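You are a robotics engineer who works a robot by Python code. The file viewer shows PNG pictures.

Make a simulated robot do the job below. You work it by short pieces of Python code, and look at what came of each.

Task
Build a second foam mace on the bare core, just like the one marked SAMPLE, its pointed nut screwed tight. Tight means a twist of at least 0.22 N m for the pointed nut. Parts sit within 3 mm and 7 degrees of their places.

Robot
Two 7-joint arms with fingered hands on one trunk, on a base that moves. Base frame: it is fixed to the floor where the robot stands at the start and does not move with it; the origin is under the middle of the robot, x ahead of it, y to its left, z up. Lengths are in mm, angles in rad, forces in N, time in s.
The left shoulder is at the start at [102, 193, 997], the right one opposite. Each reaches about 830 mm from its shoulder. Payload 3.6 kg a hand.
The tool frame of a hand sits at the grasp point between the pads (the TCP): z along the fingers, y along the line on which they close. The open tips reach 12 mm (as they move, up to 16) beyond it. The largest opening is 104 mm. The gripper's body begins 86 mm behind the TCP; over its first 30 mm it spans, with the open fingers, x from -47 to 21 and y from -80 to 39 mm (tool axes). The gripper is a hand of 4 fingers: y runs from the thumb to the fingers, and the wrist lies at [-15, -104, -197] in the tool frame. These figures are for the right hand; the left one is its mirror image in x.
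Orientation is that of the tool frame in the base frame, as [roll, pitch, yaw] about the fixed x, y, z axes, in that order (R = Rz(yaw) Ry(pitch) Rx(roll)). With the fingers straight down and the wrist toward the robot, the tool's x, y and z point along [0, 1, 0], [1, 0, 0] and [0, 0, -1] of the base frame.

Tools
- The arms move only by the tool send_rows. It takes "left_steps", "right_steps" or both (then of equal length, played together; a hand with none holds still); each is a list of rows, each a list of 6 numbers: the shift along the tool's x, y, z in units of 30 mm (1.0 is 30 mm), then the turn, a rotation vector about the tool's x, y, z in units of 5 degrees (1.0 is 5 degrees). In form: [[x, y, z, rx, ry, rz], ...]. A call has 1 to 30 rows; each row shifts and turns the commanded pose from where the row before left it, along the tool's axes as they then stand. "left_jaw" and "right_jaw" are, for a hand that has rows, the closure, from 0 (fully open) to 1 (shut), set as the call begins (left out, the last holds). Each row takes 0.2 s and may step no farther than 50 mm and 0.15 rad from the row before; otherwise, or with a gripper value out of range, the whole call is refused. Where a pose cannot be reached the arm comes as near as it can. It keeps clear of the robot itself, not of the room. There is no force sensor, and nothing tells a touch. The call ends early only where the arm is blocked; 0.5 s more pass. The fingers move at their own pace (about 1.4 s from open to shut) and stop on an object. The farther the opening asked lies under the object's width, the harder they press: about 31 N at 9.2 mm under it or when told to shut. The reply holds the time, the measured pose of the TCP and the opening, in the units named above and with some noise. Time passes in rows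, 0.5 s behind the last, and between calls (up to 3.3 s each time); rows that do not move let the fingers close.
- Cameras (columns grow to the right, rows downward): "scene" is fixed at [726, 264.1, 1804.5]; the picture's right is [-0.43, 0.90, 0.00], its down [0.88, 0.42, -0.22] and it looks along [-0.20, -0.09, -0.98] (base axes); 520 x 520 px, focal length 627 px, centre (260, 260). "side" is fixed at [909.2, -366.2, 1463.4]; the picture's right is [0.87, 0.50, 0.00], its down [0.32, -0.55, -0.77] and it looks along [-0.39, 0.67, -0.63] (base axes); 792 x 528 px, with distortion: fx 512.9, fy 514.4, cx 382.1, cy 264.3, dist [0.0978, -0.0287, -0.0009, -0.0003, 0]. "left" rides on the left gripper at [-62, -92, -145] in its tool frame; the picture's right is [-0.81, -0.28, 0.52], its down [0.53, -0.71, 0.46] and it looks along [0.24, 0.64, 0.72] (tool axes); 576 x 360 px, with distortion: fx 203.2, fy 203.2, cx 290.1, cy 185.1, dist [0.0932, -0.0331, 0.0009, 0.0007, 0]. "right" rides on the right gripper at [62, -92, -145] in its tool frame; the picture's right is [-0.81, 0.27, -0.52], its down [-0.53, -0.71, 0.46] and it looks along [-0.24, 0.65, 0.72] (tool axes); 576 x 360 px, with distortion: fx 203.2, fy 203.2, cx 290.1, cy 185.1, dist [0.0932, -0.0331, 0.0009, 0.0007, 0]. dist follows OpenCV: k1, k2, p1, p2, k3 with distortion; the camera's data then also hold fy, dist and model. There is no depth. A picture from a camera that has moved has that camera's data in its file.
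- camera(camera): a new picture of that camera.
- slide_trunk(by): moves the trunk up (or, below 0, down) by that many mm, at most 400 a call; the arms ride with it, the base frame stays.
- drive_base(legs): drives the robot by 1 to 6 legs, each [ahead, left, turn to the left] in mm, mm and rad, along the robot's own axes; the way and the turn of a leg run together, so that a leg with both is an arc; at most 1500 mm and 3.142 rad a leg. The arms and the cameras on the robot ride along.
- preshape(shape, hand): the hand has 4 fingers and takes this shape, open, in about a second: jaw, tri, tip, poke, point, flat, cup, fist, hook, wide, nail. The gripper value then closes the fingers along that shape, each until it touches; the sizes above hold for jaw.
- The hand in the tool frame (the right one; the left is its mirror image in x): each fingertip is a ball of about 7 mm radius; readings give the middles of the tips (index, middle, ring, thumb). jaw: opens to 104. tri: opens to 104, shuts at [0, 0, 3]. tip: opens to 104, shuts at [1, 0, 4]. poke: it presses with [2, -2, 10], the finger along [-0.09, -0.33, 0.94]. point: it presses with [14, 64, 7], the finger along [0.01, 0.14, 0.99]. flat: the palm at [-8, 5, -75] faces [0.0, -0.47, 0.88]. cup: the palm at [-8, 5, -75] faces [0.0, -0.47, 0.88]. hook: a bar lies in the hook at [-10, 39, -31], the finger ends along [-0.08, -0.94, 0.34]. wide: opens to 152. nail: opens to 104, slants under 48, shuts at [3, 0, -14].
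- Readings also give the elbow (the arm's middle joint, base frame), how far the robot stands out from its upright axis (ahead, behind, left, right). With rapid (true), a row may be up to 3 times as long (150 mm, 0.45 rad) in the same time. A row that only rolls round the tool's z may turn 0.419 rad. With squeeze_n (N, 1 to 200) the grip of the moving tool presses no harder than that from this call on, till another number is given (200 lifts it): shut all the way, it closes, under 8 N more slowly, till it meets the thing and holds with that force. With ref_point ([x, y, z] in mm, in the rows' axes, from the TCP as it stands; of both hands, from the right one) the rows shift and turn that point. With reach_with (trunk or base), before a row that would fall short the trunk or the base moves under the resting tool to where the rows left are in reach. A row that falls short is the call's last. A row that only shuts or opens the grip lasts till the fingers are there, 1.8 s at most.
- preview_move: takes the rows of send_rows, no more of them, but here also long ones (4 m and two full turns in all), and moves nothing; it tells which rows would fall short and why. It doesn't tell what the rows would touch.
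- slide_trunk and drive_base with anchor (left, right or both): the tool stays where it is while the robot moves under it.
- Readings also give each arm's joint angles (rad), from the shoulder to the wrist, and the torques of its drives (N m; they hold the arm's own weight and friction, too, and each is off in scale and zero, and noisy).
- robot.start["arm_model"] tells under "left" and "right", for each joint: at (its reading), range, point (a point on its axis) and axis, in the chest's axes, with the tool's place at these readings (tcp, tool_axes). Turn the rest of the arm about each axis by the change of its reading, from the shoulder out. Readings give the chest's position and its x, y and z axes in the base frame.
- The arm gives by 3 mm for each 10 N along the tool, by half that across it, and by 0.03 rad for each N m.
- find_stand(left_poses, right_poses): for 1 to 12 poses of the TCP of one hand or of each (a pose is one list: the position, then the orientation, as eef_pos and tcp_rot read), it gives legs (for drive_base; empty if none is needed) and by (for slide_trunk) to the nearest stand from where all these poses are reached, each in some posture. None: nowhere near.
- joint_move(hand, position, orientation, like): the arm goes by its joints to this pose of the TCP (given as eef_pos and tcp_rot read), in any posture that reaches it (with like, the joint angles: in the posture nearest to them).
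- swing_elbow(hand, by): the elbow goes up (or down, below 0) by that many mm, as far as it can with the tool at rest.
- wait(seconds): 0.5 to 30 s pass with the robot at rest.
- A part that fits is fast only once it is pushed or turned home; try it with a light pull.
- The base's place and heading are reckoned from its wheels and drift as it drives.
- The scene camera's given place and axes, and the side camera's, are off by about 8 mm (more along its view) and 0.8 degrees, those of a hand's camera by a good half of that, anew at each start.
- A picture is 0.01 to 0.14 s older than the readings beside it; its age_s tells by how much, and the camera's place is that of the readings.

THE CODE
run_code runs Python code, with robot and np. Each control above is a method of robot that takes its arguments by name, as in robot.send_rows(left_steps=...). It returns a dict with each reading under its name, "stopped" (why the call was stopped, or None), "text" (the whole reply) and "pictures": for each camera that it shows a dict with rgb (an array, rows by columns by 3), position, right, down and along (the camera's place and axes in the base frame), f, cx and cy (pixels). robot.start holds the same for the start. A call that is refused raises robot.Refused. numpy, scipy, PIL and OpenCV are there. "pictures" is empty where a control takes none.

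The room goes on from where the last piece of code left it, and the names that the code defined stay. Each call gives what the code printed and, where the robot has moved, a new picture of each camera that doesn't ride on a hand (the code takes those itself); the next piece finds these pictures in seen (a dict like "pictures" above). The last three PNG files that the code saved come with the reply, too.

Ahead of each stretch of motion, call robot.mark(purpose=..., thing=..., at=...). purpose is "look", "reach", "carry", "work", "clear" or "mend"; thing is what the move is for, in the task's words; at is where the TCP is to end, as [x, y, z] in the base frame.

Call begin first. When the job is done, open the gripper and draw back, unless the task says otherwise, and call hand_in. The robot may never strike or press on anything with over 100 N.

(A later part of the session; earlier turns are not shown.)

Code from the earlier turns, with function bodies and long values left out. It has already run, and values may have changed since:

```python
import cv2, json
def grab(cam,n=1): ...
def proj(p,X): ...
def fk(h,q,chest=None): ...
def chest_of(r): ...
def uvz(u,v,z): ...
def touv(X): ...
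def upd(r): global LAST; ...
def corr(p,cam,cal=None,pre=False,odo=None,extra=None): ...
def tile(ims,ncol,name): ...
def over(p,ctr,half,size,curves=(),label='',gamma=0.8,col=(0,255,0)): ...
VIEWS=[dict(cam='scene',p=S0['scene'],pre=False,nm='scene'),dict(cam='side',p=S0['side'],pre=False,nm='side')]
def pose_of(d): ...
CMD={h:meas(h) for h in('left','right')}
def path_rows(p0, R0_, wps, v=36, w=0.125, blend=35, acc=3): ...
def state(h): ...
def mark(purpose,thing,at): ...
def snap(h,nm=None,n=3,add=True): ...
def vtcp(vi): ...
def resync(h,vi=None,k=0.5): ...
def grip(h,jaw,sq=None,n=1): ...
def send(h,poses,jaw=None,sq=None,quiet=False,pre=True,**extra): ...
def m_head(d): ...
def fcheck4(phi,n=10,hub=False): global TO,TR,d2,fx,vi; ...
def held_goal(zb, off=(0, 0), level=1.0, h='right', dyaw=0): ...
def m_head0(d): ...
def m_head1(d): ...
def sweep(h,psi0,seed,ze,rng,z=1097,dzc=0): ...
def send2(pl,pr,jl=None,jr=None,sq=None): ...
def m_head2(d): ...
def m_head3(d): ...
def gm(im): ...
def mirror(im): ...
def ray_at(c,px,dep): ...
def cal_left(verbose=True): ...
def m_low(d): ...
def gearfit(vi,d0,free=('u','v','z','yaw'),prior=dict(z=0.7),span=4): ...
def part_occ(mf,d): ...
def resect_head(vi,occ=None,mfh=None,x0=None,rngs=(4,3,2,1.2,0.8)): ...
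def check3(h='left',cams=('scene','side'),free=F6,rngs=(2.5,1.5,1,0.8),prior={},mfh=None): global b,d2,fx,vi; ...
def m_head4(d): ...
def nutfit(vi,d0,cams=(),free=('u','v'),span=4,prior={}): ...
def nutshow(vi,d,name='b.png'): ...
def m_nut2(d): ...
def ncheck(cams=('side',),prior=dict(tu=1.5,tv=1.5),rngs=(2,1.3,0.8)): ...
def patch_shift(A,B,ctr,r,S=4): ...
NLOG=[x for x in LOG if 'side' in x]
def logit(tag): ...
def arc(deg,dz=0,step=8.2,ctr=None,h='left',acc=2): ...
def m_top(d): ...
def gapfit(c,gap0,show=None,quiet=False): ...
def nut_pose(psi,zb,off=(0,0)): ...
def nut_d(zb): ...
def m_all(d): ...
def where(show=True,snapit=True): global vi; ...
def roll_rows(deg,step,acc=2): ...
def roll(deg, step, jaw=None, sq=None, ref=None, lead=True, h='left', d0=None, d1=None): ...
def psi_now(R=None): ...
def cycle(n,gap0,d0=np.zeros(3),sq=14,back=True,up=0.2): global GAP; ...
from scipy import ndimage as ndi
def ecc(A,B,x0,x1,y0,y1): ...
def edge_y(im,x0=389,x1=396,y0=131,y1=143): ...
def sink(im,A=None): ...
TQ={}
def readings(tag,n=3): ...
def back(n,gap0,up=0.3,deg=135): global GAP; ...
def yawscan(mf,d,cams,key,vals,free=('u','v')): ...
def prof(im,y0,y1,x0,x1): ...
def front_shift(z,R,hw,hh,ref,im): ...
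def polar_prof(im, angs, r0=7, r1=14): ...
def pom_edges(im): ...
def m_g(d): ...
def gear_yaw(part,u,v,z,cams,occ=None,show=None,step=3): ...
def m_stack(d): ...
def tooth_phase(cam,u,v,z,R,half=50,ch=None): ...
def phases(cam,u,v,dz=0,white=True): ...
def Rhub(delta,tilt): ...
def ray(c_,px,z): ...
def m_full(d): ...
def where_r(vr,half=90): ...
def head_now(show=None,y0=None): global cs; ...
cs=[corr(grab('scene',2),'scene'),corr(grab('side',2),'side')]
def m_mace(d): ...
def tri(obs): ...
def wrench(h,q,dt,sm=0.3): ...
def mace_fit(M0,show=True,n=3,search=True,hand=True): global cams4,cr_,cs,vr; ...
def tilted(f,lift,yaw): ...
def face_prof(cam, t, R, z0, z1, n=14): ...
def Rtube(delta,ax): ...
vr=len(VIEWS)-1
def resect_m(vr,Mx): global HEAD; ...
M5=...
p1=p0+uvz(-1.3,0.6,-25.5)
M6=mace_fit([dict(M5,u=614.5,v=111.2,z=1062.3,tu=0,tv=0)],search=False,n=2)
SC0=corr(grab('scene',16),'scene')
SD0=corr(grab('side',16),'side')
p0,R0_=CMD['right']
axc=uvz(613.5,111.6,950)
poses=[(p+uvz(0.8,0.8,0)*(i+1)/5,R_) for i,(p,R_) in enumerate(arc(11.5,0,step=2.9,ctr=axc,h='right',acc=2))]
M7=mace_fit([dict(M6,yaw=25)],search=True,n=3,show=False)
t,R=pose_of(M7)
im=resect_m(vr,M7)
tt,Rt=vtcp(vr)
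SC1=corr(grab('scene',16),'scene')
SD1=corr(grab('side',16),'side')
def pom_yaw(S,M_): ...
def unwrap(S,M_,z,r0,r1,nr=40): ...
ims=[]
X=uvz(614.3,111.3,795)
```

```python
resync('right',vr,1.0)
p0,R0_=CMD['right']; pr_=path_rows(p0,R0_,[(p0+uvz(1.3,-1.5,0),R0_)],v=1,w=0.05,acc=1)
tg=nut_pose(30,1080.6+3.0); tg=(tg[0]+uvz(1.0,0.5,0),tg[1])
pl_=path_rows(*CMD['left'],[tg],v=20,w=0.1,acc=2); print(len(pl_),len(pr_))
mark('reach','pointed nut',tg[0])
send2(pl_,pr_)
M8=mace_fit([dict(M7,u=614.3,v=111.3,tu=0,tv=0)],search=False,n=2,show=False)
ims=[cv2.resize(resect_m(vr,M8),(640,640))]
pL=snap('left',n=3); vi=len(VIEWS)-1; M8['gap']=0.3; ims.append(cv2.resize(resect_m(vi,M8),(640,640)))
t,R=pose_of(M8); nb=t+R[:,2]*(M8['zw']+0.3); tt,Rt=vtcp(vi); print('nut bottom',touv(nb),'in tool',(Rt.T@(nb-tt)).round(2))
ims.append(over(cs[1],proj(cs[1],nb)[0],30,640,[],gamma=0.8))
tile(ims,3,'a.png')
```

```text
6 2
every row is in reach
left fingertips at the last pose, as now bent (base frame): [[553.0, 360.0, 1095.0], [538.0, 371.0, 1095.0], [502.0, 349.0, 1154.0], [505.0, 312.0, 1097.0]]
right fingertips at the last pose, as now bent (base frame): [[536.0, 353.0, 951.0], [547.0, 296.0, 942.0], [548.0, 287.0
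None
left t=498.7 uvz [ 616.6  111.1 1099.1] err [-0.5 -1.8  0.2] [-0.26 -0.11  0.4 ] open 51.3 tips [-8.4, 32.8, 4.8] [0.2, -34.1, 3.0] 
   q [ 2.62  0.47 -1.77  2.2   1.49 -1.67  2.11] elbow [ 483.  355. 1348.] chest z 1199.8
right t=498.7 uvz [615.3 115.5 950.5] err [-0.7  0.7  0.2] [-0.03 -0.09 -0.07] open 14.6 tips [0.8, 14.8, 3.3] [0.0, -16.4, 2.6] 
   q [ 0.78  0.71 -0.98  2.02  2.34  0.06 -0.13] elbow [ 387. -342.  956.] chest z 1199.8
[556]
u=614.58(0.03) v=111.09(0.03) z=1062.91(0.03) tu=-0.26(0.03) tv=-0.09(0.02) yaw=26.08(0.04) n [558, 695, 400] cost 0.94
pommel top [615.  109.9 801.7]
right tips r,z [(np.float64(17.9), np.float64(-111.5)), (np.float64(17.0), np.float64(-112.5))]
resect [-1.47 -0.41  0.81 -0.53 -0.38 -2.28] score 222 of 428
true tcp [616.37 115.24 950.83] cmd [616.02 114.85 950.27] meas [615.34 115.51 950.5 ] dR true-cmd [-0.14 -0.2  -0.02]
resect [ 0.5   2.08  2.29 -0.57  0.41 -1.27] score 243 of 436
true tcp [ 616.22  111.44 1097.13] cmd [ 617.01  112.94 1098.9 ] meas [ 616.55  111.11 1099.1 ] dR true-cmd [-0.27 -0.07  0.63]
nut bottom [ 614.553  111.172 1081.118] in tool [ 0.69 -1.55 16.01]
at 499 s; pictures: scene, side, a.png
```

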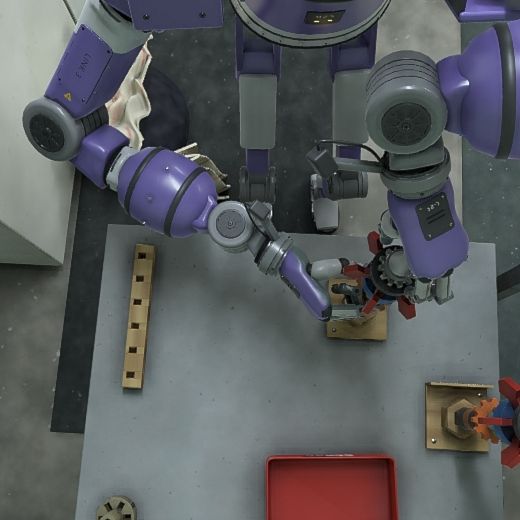

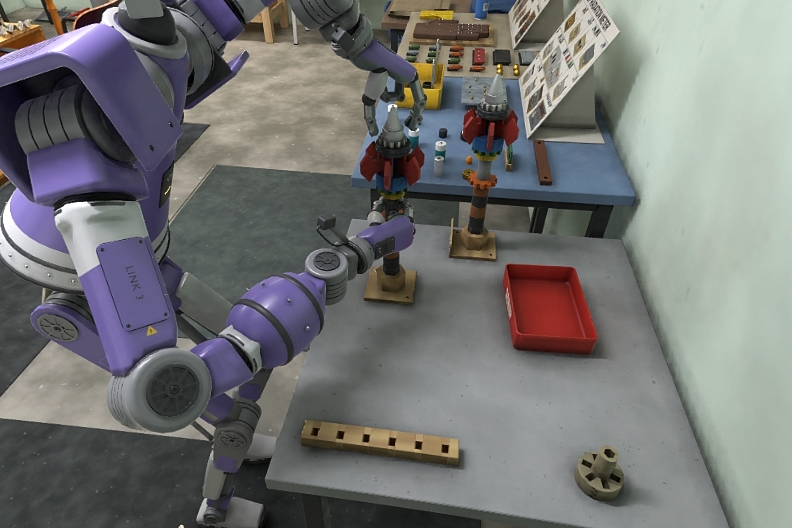

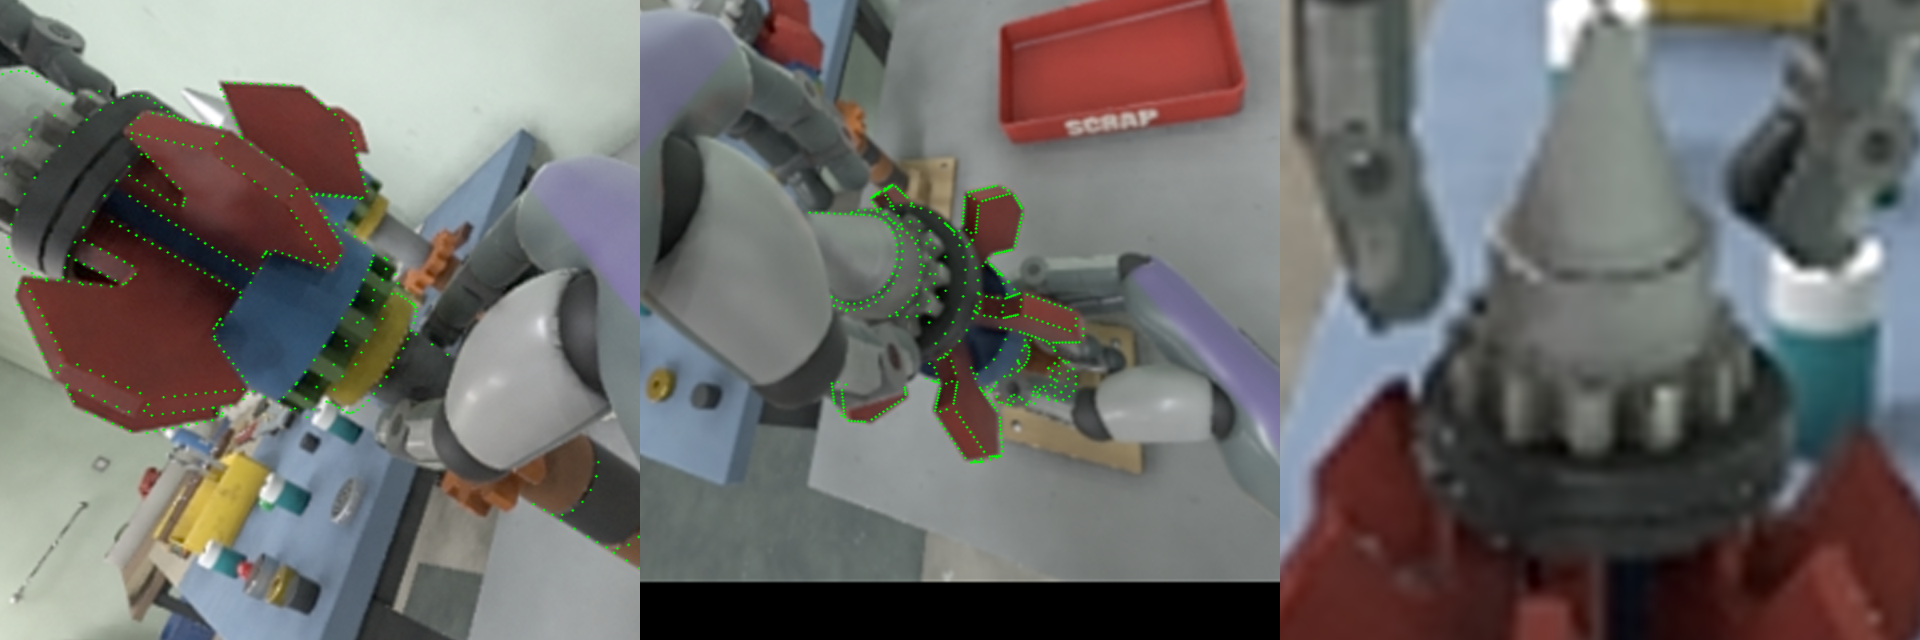

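```python
now=corr(grab('side',6),'side')
for e in NLOG:
    if e['tag'][0]=='o':
        th=ecc(e['side']['rgb'],now['rgb'],366,376,108,126); fi=ecc(e['side']['rgb'],now['rgb'],411,421,100,116)
        row=e['side']['rgb'][124:135,389:397].mean((1,2)); w=np.maximum(np.median(row)-row-8,0); line=124+(w*np.arange(11)).sum()/w.sum()
        print(e['tag'],'read z %.1f'%e['tcp'][0][2],'thumb',th.round(2),'finger',fi.round(2),'line %.2f'%line)
row=now['rgb'][124:135,389:397].mean((1,2)); w=np.maximum(np.median(row)-row-8,0); print('now line',124+(w*np.arange(11)).sum()/w.sum(),row.round(0))
# gravity baseline
D=[(e['q'],e['tq'],-1 if e['tag'][0]=='s' else 1) for e in NLOG if e['tag'][0] in 'os' and e['tag']!='stroke1']
for k in('s8','s9','s10','s11_0','s11_1','s11_2'):
    for T_,Q_ in zip(TQ[k][0][1:] if k in('s8','s9','s10','s11_2') else TQ[k][0],TQ[k][2][1:] if k in('s8','s9','s10','s11_2') else TQ[k][2]): D.append((Q_,T_,-1))
CHL=chest_of(LAST)
def grav_feats(q):
    x,R,P,A=fk('left',np.array(q),CHL); g=np.array([0,0,9.81]); F=np.zeros((7,7))
    for j in range(7):
        F[j,0]=A[j]@np.cross((P[5]-P[j])/1000,g) if j<5 else 0
        for k in range(3): F[j,1+k]=A[j]@np.cross(R[:,k],g)
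        F[j,4]=A[j]@np.cross((P[3]-P[j])/1000,g) if j<3 else 0
        F[j,5]=A[j]@np.cross((P[6]-P[5])/1000,g) if j<6 else 0
    return F[:,:6]
def dirs(q,sg):
    x,R,P,A=fk('left',np.array(q),CHL); J=np.vstack([np.cross(A,x-P).T/300,A.T]); return np.tanh(np.linalg.pinv(J)@np.r_[0,0,0,0,0,sg]*8)
SDT=np.array([0.35,0.4,0.3,0.25,0.08,0.08,0.035])
def feats(q,sg): return np.c_[grav_feats(q),np.eye(7),np.diag(dirs(q,sg))]
Aa=np.vstack([feats(q,sg)/SDT[:,None] for q,tq,sg in D]+[np.diag([0.01]*6+list(1/(2*SDT))*2)]); bb=np.r_[np.concatenate([np.array(tq)/SDT for q,tq,sg in D]),np.zeros(20)]
GW=np.linalg.lstsq(Aa,bb,rcond=None)[0]; print(GW.round(3)); res=np.array([np.array(tq)-feats(q,sg)@GW for q,tq,sg in D]); print(len(D),res.std(0).round(3))
def left_wrench(T,Q,sg=-1,quiet=False):
    q=np.mean(Q,0); dt=np.mean(T,0)-feats(q,sg)@GW; x,R,P,A=fk('left',q,CHL); x=x+R@np.array([-0.4,-1.8,4]); J=np.vstack([np.cross(A,x-P).T/1000,A.T]); sd=SDT/np.sqrt(min(len(T),2.5))
    Aa=np.vstack([J.T/sd[:,None],np.diag([1/20]*3+[1/0.06,1/0.06,1/2])]); w=np.linalg.lstsq(Aa,np.r_[-dt/sd,np.zeros(6)],rcond=None)[0]; C=np.linalg.inv(Aa.T@Aa)
    print('force tool',(R.T@w[:3]).round(1),'Mz %.3f +- %.3f'%(w[5],np.sqrt(C[5,5])),'dt',dt.round(2)); return w
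for k in TQ: print(k,end=' '); left_wrench(TQ[k][0],TQ[k][2])
left_wrench([[8.81,0.31,3.9,-0.33,-0.09,0.12,-0.04]],[[2.66,0.46,-1.82,2.2,1.5,-1.62,2.11]],0)
left_wrench([LAST['left_joint torques']],[LAST['left_joint angles']],0)
```

```text
o2 read z 1099.7 thumb [0.69 1.28] finger [1.09 0.46] line 128.11
o3 read z 1099.7 thumb [-0.48  0.22] finger [ 0.1  -0.29] line 128.67
o4 read z 1097.8 thumb [-0.39  0.06] finger [-0.49 -0.09] line 129.00
o5 read z 1098.6 thumb [-0.29 -0.5 ] finger [ 0.42 -0.77] line 129.00
o6 read z 1098.0 thumb [-0.83 -0.41] finger [ 0.09 -0.69] line 129.84
o7 read z 1096.8 thumb [-0.71 -0.91] finger [-0.15 -0.67] line 129.92
o8 read z 1096.9 thumb [-0.38 -0.52] finger [ 0.04 -0.8 ] line 130.00
o9 read z 1096.9 thumb [-0.26 -0.22] finger [ 0.46 -0.7 ] line 130.57
o10 read z 1096.4 thumb [-0.58 -0.35] finger [-0.03 -0.74] line 130.97
o11 read z 1094.2 thumb [-0.71 -1.69] finger [-0.3  -1.78] line 131.00
now line 131.01925554188807 [115. 115. 115. 116. 110. 102. 104.  70.  96. 100. 102.]
[ 2.045 -0.011  0.342  0.186  2.479 -7.983 -0.929  0.447 -0.069  1.753  0.005 -0.042 -0.085 -0.189  0.105  0.288  0.09  -0.072 -0.016 -0.018]
33 [0.431 0.35  0.338 0.279 0.077 0.085 0.03 ]
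s8 force tool [-0.2  0.2  0.9] Mz -0.006 +- 0.041 dt [ 0.41  0.15  0.24 -0.16  0.01  0.08 -0.  ]
s9 force tool [0.1 0.2 0.9] Mz 0.003 +- 0.041 dt [ 0.46  0.11  0.22 -0.03  0.04  0.01  0.  ]
s10 force tool [ 0.1  0.2 -0.1] Mz 0.010 +- 0.041 dt [-0.15  0.   -0.03 -0.12  0.01 -0.06  0.  ]
s11_0 force tool [ 0.3 -0.5 -2.3] Mz -0.038 +- 0.042 dt [-0.8   0.08 -0.65  0.43  0.07 -0.02  0.03]
s11_1 force tool [-0.1 -0.6 -0.3] Mz -0.021 +- 0.046 dt [ 0.1  -0.13 -0.09  0.1  -0.08  0.07  0.01]
s11_2 force tool [ 0.5  0.1 -0.7] Mz 0.056 +- 0.044 dt [-0.2  -0.14 -0.28  0.28 -0.02 -0.17 -0.03]
t1 force tool [ 4.4  8.8 -0.9] Mz 0.029 +- 0.040 dt [-1.07 -1.46 -0.23  3.19  2.01  0.8   0.05]
force tool [ 0.7  0.4 -6.1] Mz -0.020 +- 0.052 dt [-2.   -0.38 -1.53  0.78  0.6   0.48 -0.02]
force tool [ 0.6 -0.3 -1.1] Mz 0.015 +- 0.052 dt [-0.09 -0.78 -0.44 -0.23  0.01  0.1  -0.01]
at 499 s; pictures: none, as the robot has not moved
```

```python
p0,R0_=CMD['left']; p1=p0+uvz(-0.1,0.7,-2.6)
mark('work','pointed nut',p1)
send('left',[(p1,R0_)],quiet=True)
grip('left',0.745,24); print(LAST['left_fingertips']); left_wrench([LAST['left_joint torques']],[LAST['left_joint angles']],0)
def quick(tag=''):
    global Sq,Lq,Rq
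    Sq=corr(grab('side',1),'side'); Lq=corr(grab('left',1),'left'); Rq=corr(grab('right',1),'right'); X=uvz(614.5,111.2,1087)
    print(tag,'head shift px',ecc(now['rgb'],Sq['rgb'],372,412,143,152).round(2),'flange',ecc(now['rgb'],Sq['rgb'],380,396,158,185).round(2))
    return [over(Sq,proj(Sq,X)[0],26,640,[],gamma=0.8,label=tag),over(Lq,proj(Lq,X)[0],45,640,[],gamma=0.8),over(Rq,proj(Rq,X)[0],60,640,[],gamma=0.8)]
QI=quick('closed'); tile(QI,3,'a.png')
```

```text
{"left joints allow a turn about the tool's z of": [4.712, -1.745]}
left t=501.3 uvz [ 617.5  111.  1106.9] err [ 0.6 -2.7 10.6] [-0.68 -0.43  0.45] open 23.5 tips [-8.3, 14.6, 3.1] [-3.0, -11.9, 0.0] 
   q [ 2.62  0.48 -1.76  2.19  1.49 -1.68  2.1 ] elbow [ 480.  357. 1351.] chest z 1198.6
[[-8.3, 14.6, 3.1], [8.8, 16.7, 1.7], [24.9, -7.4, -62.7], [-3.0, -11.9, 0.0]]
force tool [ -2.1  -1.9 -22.8] Mz -0.050 +- 0.053 dt [-7.85 -1.08 -6.92  2.95  2.12  0.32 -0.23]
closed head shift px [ 0.01 -1.28] flange [ 0.27 -1.36]
at 502 s; pictures: scene, side, a.png
```

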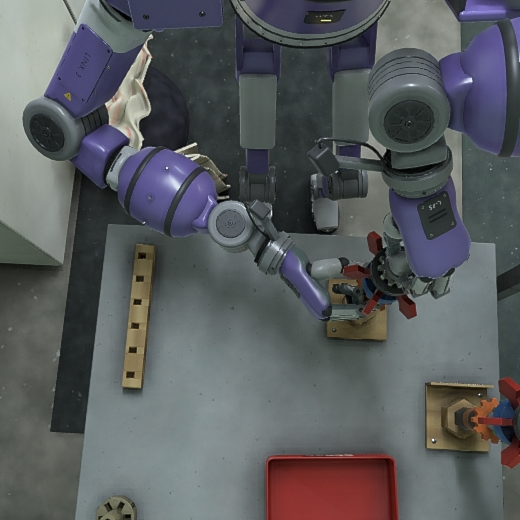

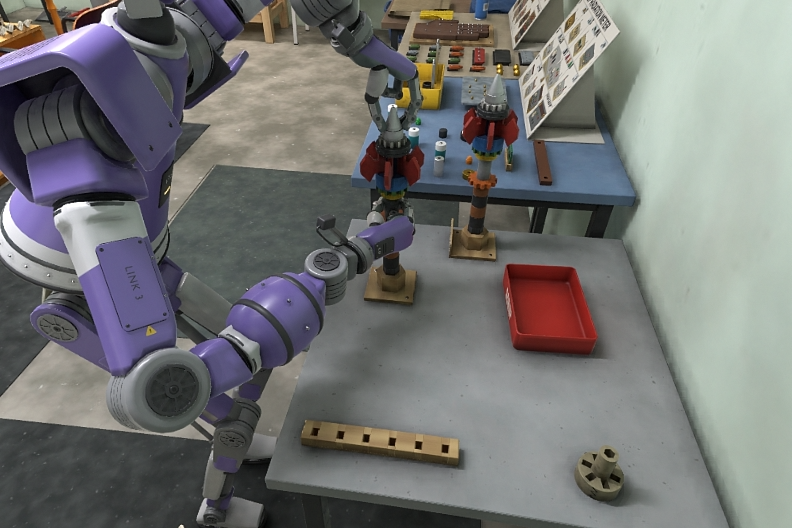

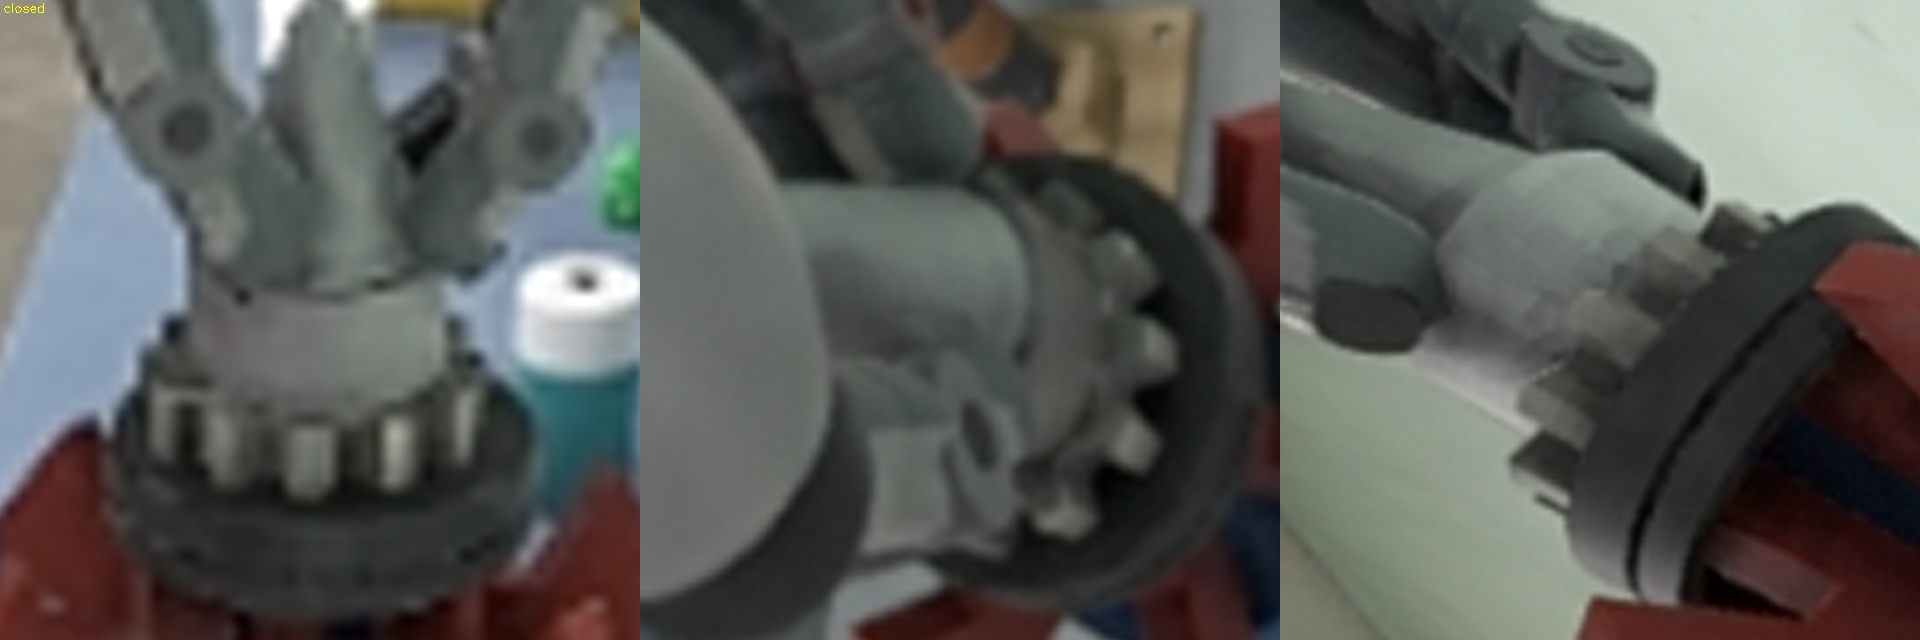

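```python
mark('mend','pointed nut',CMD['left'][0])
grip('left',0.54); state('right')
QI=quick('open'); now2=corr(grab('side',6),'side'); Rref=corr(grab('right',6),'right')
def nut_h(im,ref):
    sh_=ecc(ref,im,385,400,126,134); cn=ecc(ref,im,385,400,113,124); cap=ecc(ref,im,374,410,148,156); return sh_,cn,cap
ref=[e for e in NLOG if e['tag']=='o9'][0]['side']['rgb']
for tag,im in [(e['tag'],e['side']['rgb']) for e in NLOG if e['tag'][0]=='o']+[('now',now['rgb']),('now2',now2['rgb'])]:
    a1,a2,a3=nut_h(im,ref); print(tag,'shoulder',a1.round(2),'cone',a2.round(2),'cap',a3.round(2),' rel %.2f %.2f'%(a1[1]-a3[1],a2[1]-a3[1]))
X=uvz(614.5,111.2,1087)
tile(QI+[over(Rref,proj(Rref,X)[0],40,640,[],gamma=0.8)],2,'a.png')
```

```text
left t=503.8 uvz [ 617.1  112.4 1096.1] err [ 0.2 -1.2 -0.2] [-0.44  0.18  0.45] open 46.3 tips [-8.3, 31.0, 4.6] [-0.2, -31.9, 2.0] 
   q [ 2.61  0.48 -1.77  2.2   1.48 -1.67  2.11] elbow [ 485.  357. 1346.] chest z 1199.7
right t=503.8 uvz [616.4 115.  949.8] err [ 0.4  0.1 -0.5] [-0.03 -0.09 -0.07] open 12.2 tips [1.8, 13.9, 3.4] [0.0, -15.9, 2.7] 
   q [ 0.78  0.71 -0.98  2.02  2.35  0.06 -0.13] elbow [ 386. -342.  958.] chest z 1199.7
open head shift px [-0.11 -0.51] flange [-0.1  -0.56]
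o2 shoulder [ 0.15 -2.32] cone [-0.28 -1.26] cap [0.05 0.26]  rel -2.58 -1.53
o3 shoulder [ 0.19 -1.95] cone [-0.27 -0.97] cap [-0.09  0.46]  rel -2.41 -1.43
o4 shoulder [ 0.5  -1.73] cone [-0.24 -0.83] cap [-0.06  0.43]  rel -2.15 -1.26
o5 shoulder [ 0.44 -1.47] cone [-0.19 -0.68] cap [-0.05  0.38]  rel -1.86 -1.06
o6 shoulder [ 0.22 -1.07] cone [-0.15 -0.87] cap [-0.01 -0.02]  rel -1.05 -0.85
o7 shoulder [ 0.09 -0.68] cone [-0.09 -0.6 ] cap [0.02 0.  ]  rel -0.69 -0.60
o8 shoulder [ 0.   -0.37] cone [ 0.   -0.33] cap [0.03 0.01]  rel -0.39 -0.34
o9 shoulder [0. 0.] cone [0. 0.] cap [0. 0.]  rel 0.00 0.00
o10 shoulder [0.13 0.24] cone [-0.03  0.27] cap [-0.01 -0.  ]  rel 0.24 0.27
o11 shoulder [-0.    0.44] cone [-0.14  0.61] cap [-0.22  0.53]  rel -0.09 0.08
now shoulder [0.24 0.54] cone [-0.23  0.59] cap [0.09 0.24]  rel 0.30 0.34
now2 shoulder [0.19 0.35] cone [-0.26  0.29] cap [0.   0.04]  rel 0.31 0.24
at 504 s; pictures: scene, side, a.png
```

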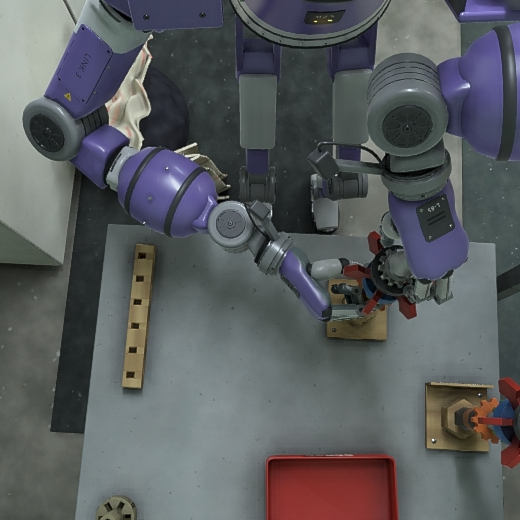

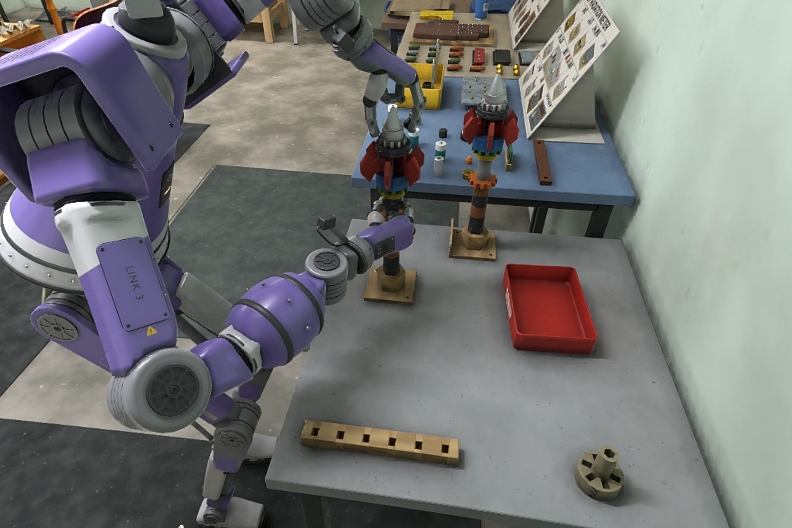

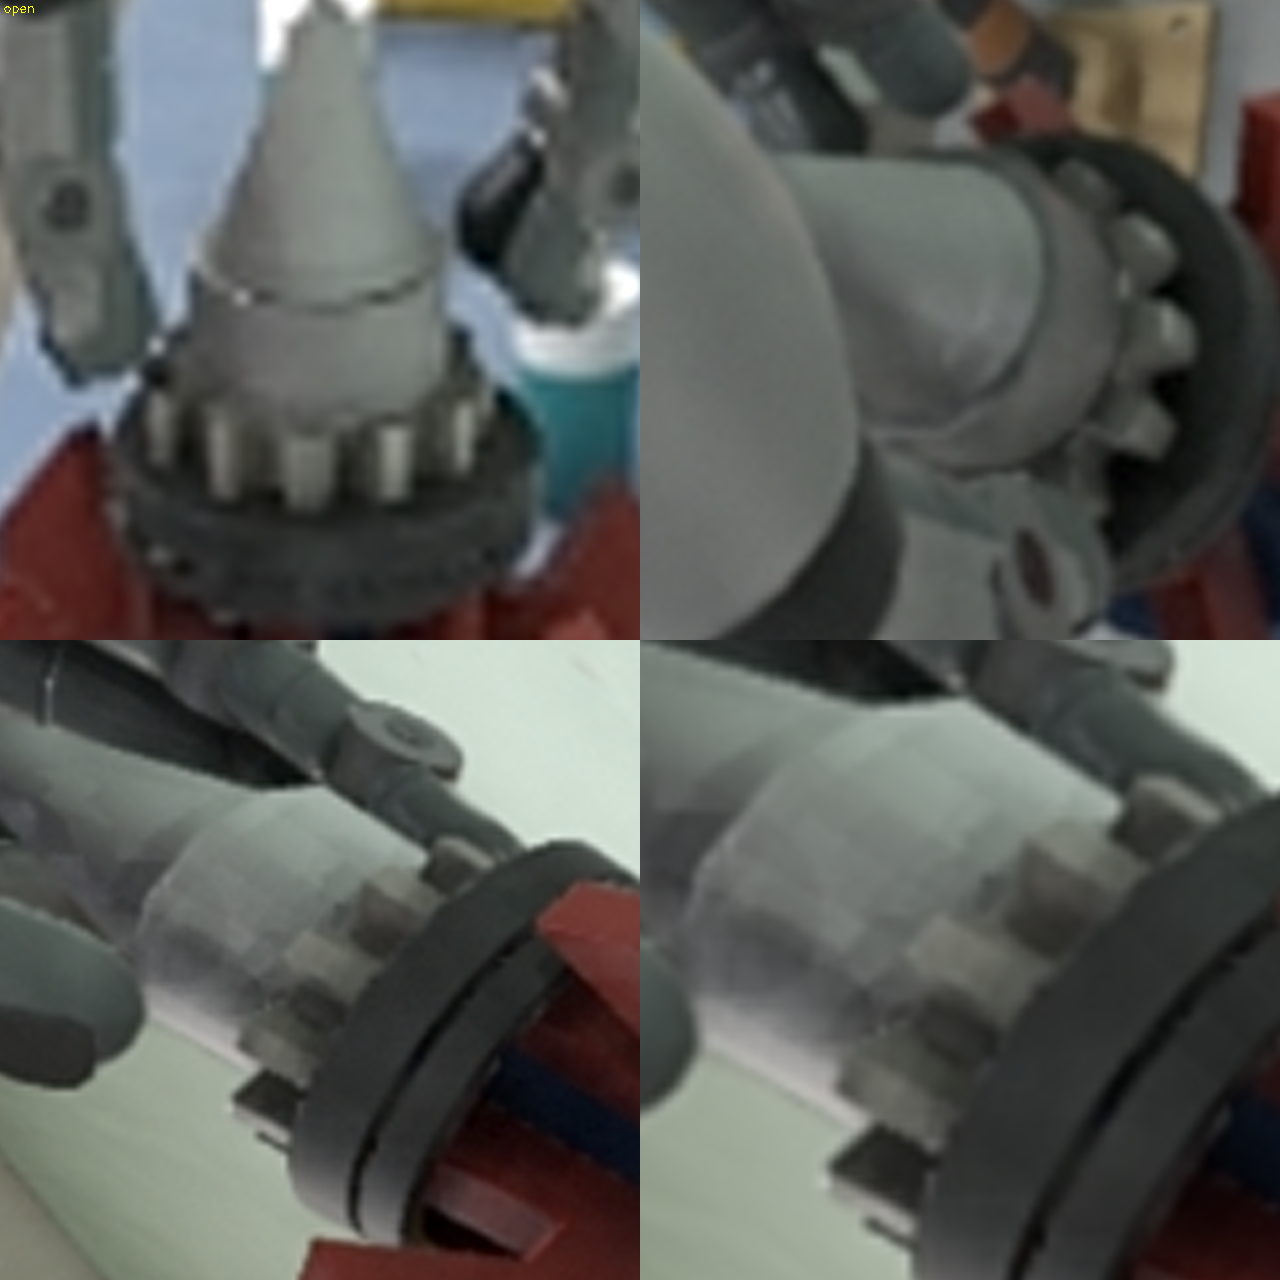

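```python
p0,R0_=CMD['left']; p1=p0+R0_@np.array([1.9,0.6,0])
mark('work','pointed nut',p1)
send('left',[(p1,R0_)],quiet=True)
grip('left',0.79,14); print(LAST['left_fingertips']); w=left_wrench([LAST['left_joint torques']],[LAST['left_joint angles']],0)
Q0=quick('closed'); R_a=Rq; L_a=Lq
ok=(w[2]<4.5) and abs(LAST['left_fingertips'][0][1]-LAST['left_fingertips'][1][1])<4
if ok:
    roll(-45,15,lead=False); print(LAST['left_fingertips']); w=left_wrench([LAST['left_joint torques']],[LAST['left_joint angles']],-1); print(LAST['right_joint torques'])
    Q1=quick('45'); tile(Q0+Q1,3,'a.png')
else: tile(Q0,3,'a.png')
```

```text
{"left joints allow a turn about the tool's z of": [4.712, -1.745]}
left t=506.4 uvz [ 616.2  113.4 1097.5] err [-0.3 -2.2  1.2] [-0.51  0.08  0.39] open 26.5 tips [-7.5, 17.9, 3.2] [-0.7, -19.2, 2.5] 
   q [ 2.61  0.48 -1.77  2.2   1.49 -1.67  2.11] elbow [ 481.  357. 1346.] chest z 1199.8
[[-7.5, 17.9, 3.2], [8.4, 19.0, 3.3], [25.0, -7.1, -56.7], [-0.7, -19.2, 2.5]]
force tool [-1.2 -0.7 -8.7] Mz -0.021 +- 0.052 dt [-2.67  0.13 -2.93  1.31  0.86  0.11 -0.09]
closed head shift px [-0.88 -1.6 ] flange [-0.36 -1.56]
at 507 s; pictures: scene, side, a.png
```

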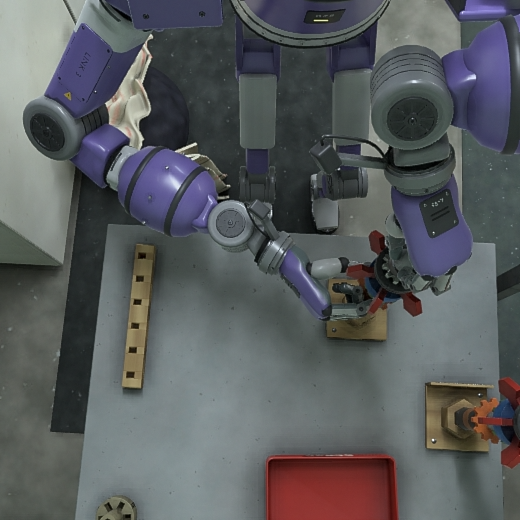

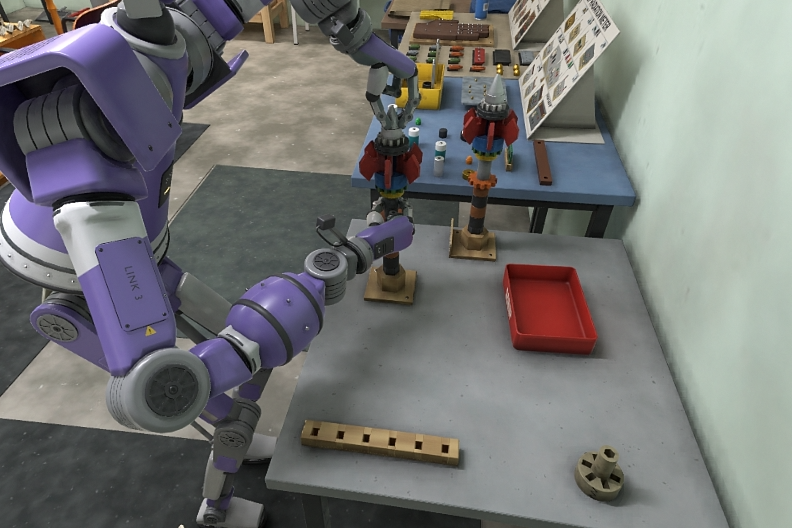

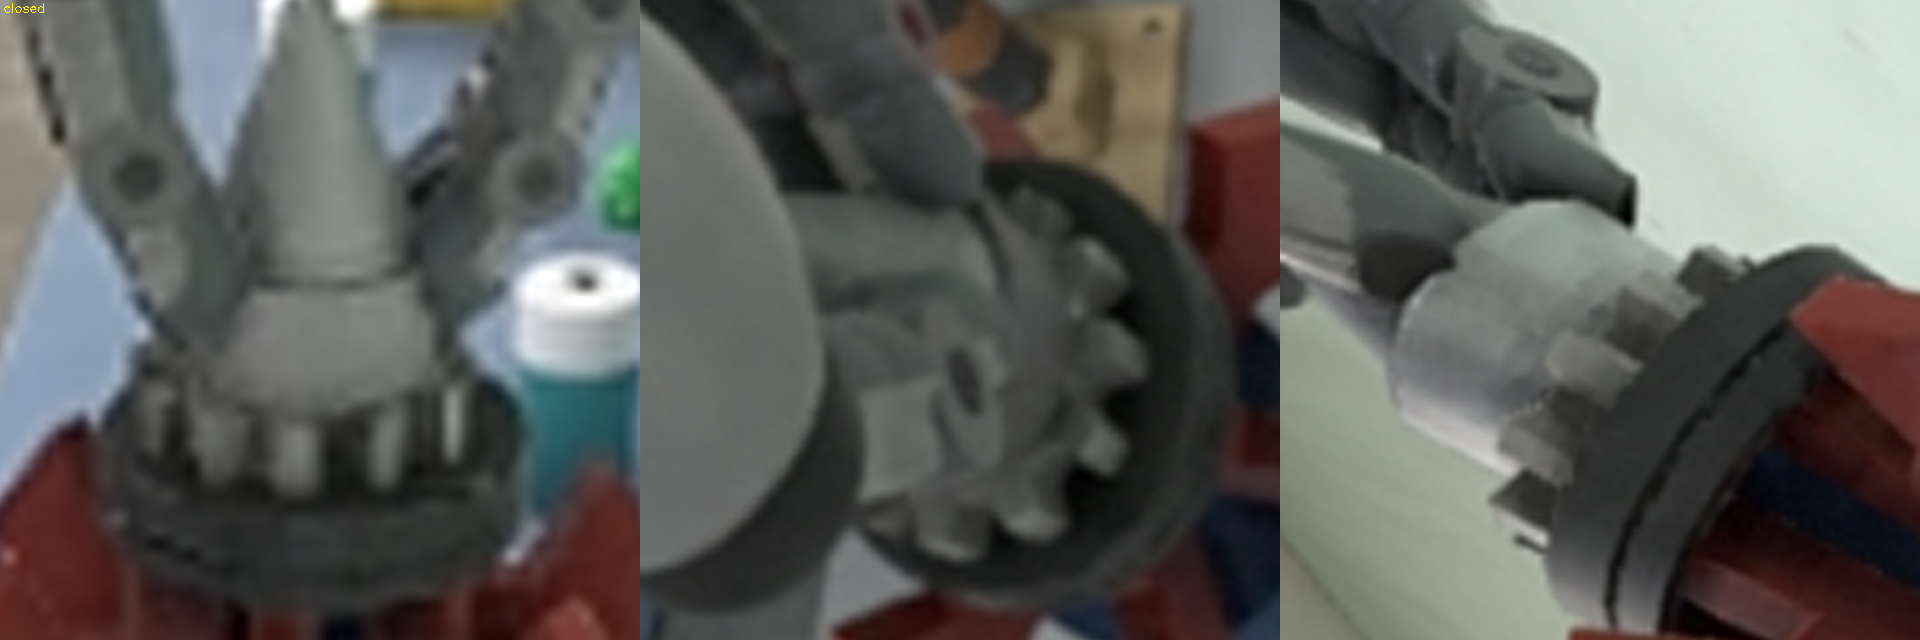

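```python
S_up=corr(grab('side',1),'side')
mark('mend','pointed nut',CMD['left'][0])
grip('left',0.54); state('right')
QI=quick('open'); X=uvz(614.5,111.2,1087)
now3=corr(grab('side',4),'side'); print([a.round(2) for a in nut_h(now3['rgb'],ref)])
tile([over(S_up,proj(S_up,X)[0],26,640,[],gamma=0.8,label='before opening')]+QI,2,'a.png')
```

```text
left t=512.3 uvz [ 615.4  113.2 1096.2] err [-1.1 -2.4 -0.1] [-0.47  0.23  0.45] open 46.5 tips [-9.6, 30.5, 3.6] [0.2, -31.9, 3.5] 
   q [ 2.61  0.48 -1.77  2.21  1.48 -1.67  2.11] elbow [ 485.  359. 1344.] chest z 1199.8
right t=512.3 uvz [615.8 115.1 950.9] err [-0.2  0.2  0.6] [-0.05 -0.2   0.05] open 14.0 tips [3.0, 14.0, 3.3] [0.1, -14.3, 2.9] 
   q [ 0.78  0.71 -0.98  2.02  2.35  0.06 -0.13] elbow [ 386. -340.  959.] chest z 1199.8
open head shift px [1.03 0.14] flange [ 2.17 -0.13]
[array([0.69, 0.54]), array([-0.08,  0.12]), array([0.05, 0.17])]
at 513 s; pictures: scene, side, a.png
```

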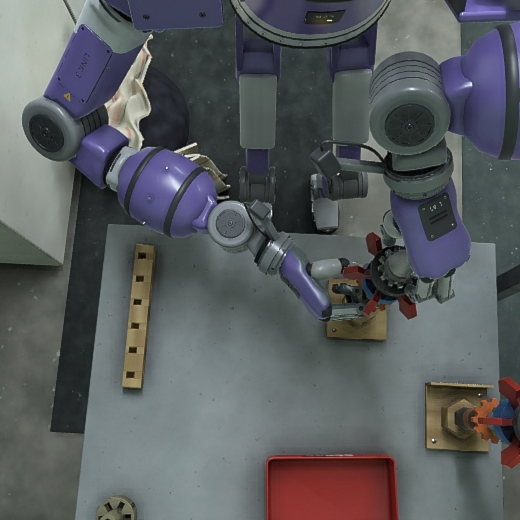

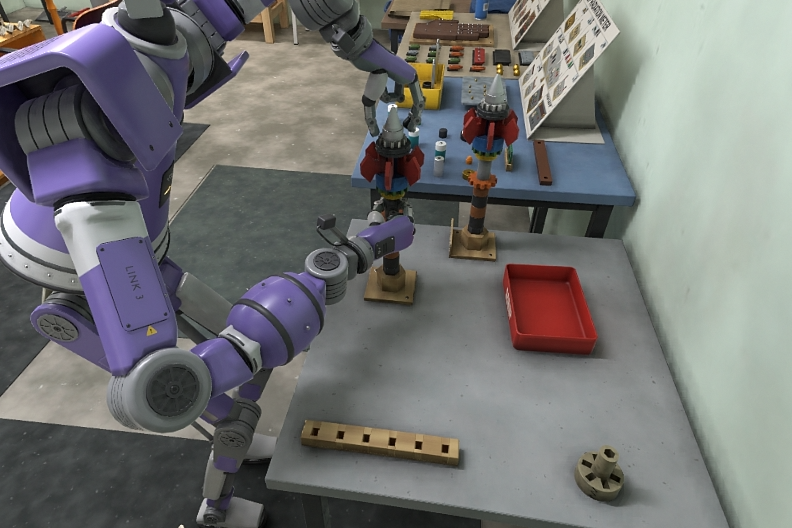

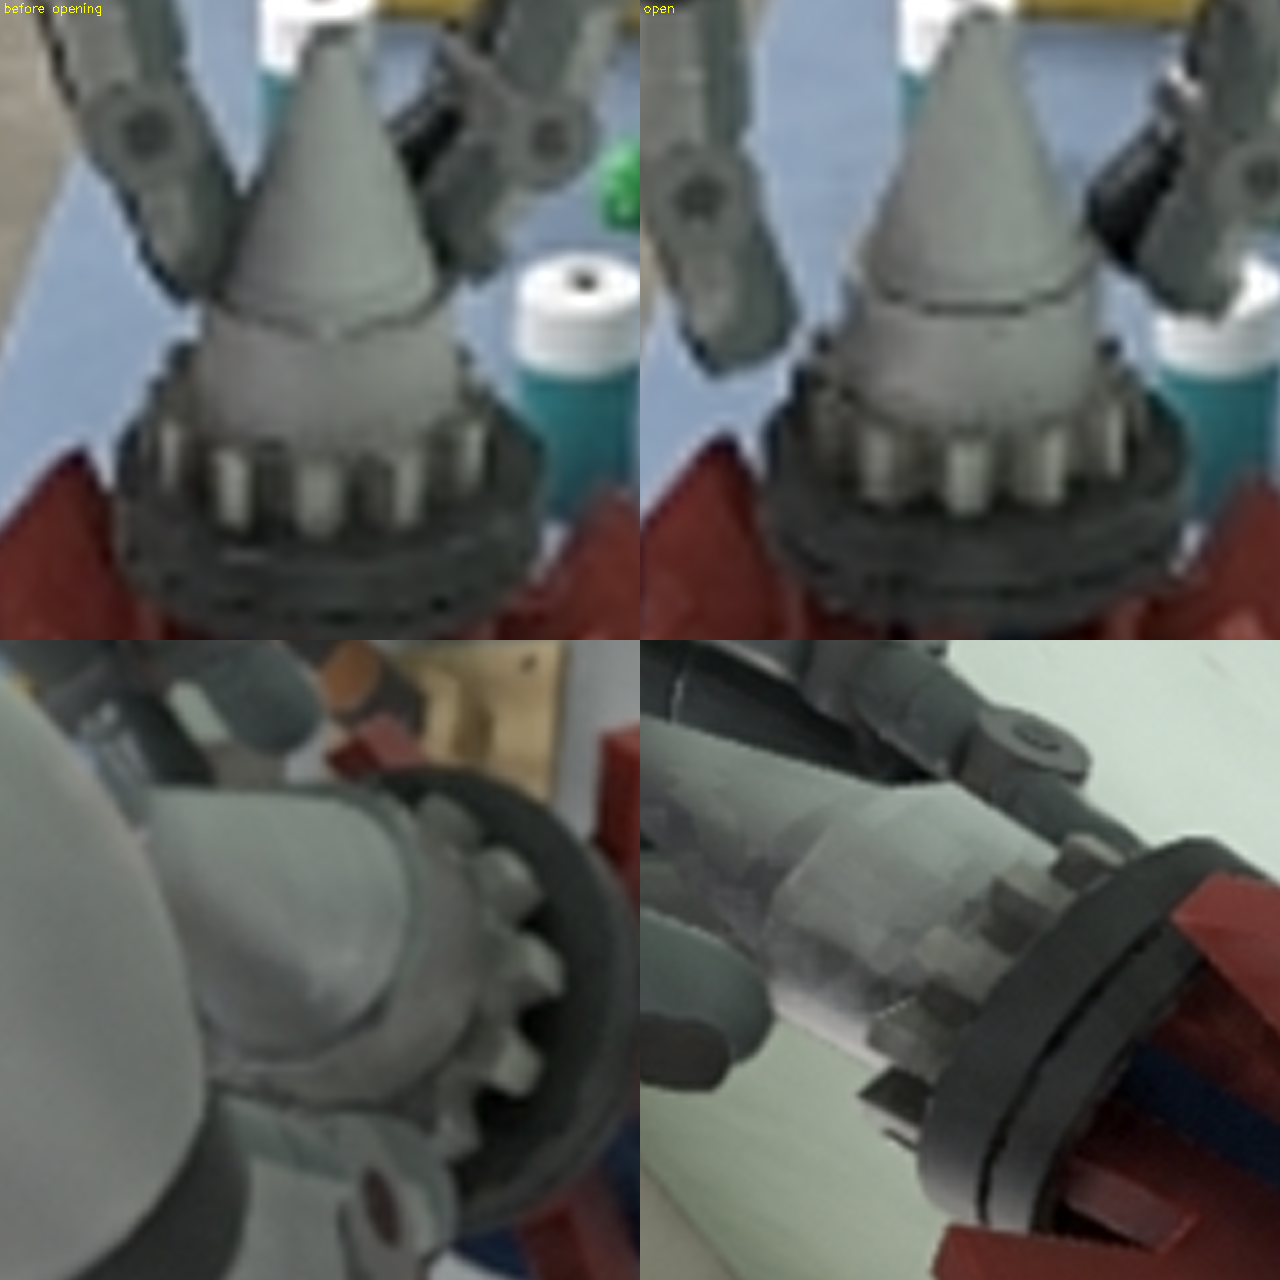

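```python
mark('mend','foam mace',CMD['right'][0])
grip('right',0.58)
M9=mace_fit([dict(M8,yaw=28)],search=True,n=3,show=False); M9['gap']=0.3
print(phases(cs[1],M9['u']-0.3,M9['v']+0.4))
ims=[cv2.resize(resect_m(vr,M9),(640,640))]
pL=snap('left',n=3); vi=len(VIEWS)-1; ims.append(cv2.resize(resect_m(vi,M9),(640,640)))
t,R=pose_of(M9); nb=t+R[:,2]*(M9['zw']+0.3); tt,Rt=vtcp(vi); print('nut bottom',touv(nb),'in tool',(Rt.T@(nb-tt)).round(2))
now4=cs[1]; print([a.round(2) for a in nut_h(now4['rgb'],ref)])
for tg in('o7','o9','o10','o11'):
    e=[x for x in NLOG if x['tag']==tg][0]; print(tg,'thumb',ecc(e['side']['rgb'],now4['rgb'],366,376,108,126).round(2),'finger',ecc(e['side']['rgb'],now4['rgb'],411,421,100,116).round(2))
ims.append(over(cs[1],proj(cs[1],nb)[0],30,640,[],gamma=0.8))
tile(ims,3,'a.png')
```

```text
right t=514.2 uvz [615.7 115.  950.6] err [-0.3  0.2  0.3] [-0.11 -0.04 -0.02] open 44.2 tips [-0.5, 28.5, 3.7] [0.6, -29.3, 2.7] 
   q [ 0.78  0.71 -0.98  2.02  2.34  0.06 -0.13] elbow [ 388. -340.  955.] chest z 1199.8
[415, 558, 613, 613, 384]
u=615.19(0.03) v=115.10(0.03) z=1063.39(0.03) tu=-0.90(0.03) tv=0.05(0.02) yaw=29.24(0.04) n [562, 707, 415] cost 0.90
pommel top [615.  111.  802.2]
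right tips r,z [(np.float64(29.8), np.float64(-113.0)), (np.float64(28.8), np.float64(-112.4))]
orange -14.8 (0.00) green 14.1 (0.23) white 3.7 (0.24)
resect [-1.   -0.22  0.93 -0.79 -0.53 -1.1 ] score 255 of 446
true tcp [615.98 114.55 950.94] cmd [616.02 114.85 950.27] meas [615.69 115.04 950.6 ] dR true-cmd [-0.09 -0.18  0.03]
resect [ 0.68  2.62  1.94  0.23 -1.49  0.41] score 249 of 461
true tcp [ 615.1   113.65 1095.16] cmd [ 616.48  115.59 1096.3 ] meas [ 615.37  113.23 1096.1 ] dR true-cmd [-0.38  0.13  0.55]
nut bottom [ 615.207  115.384 1081.599] in tool [ 1.5   1.05 13.55]
[array([ 0.57, -1.4 ]), array([ 0.32, -0.  ]), array([ 0.57, -1.27])]
o7 thumb [-0.49 -0.41] finger [-1.44  0.51]
o9 thumb [-0.    0.22] finger [-0.76  0.5 ]
o10 thumb [-0.36  0.07] finger [-1.33  0.4 ]
o11 thumb [-0.53 -1.12] finger [-1.54 -0.54]
at 514 s; pictures: scene, side, a.png
```

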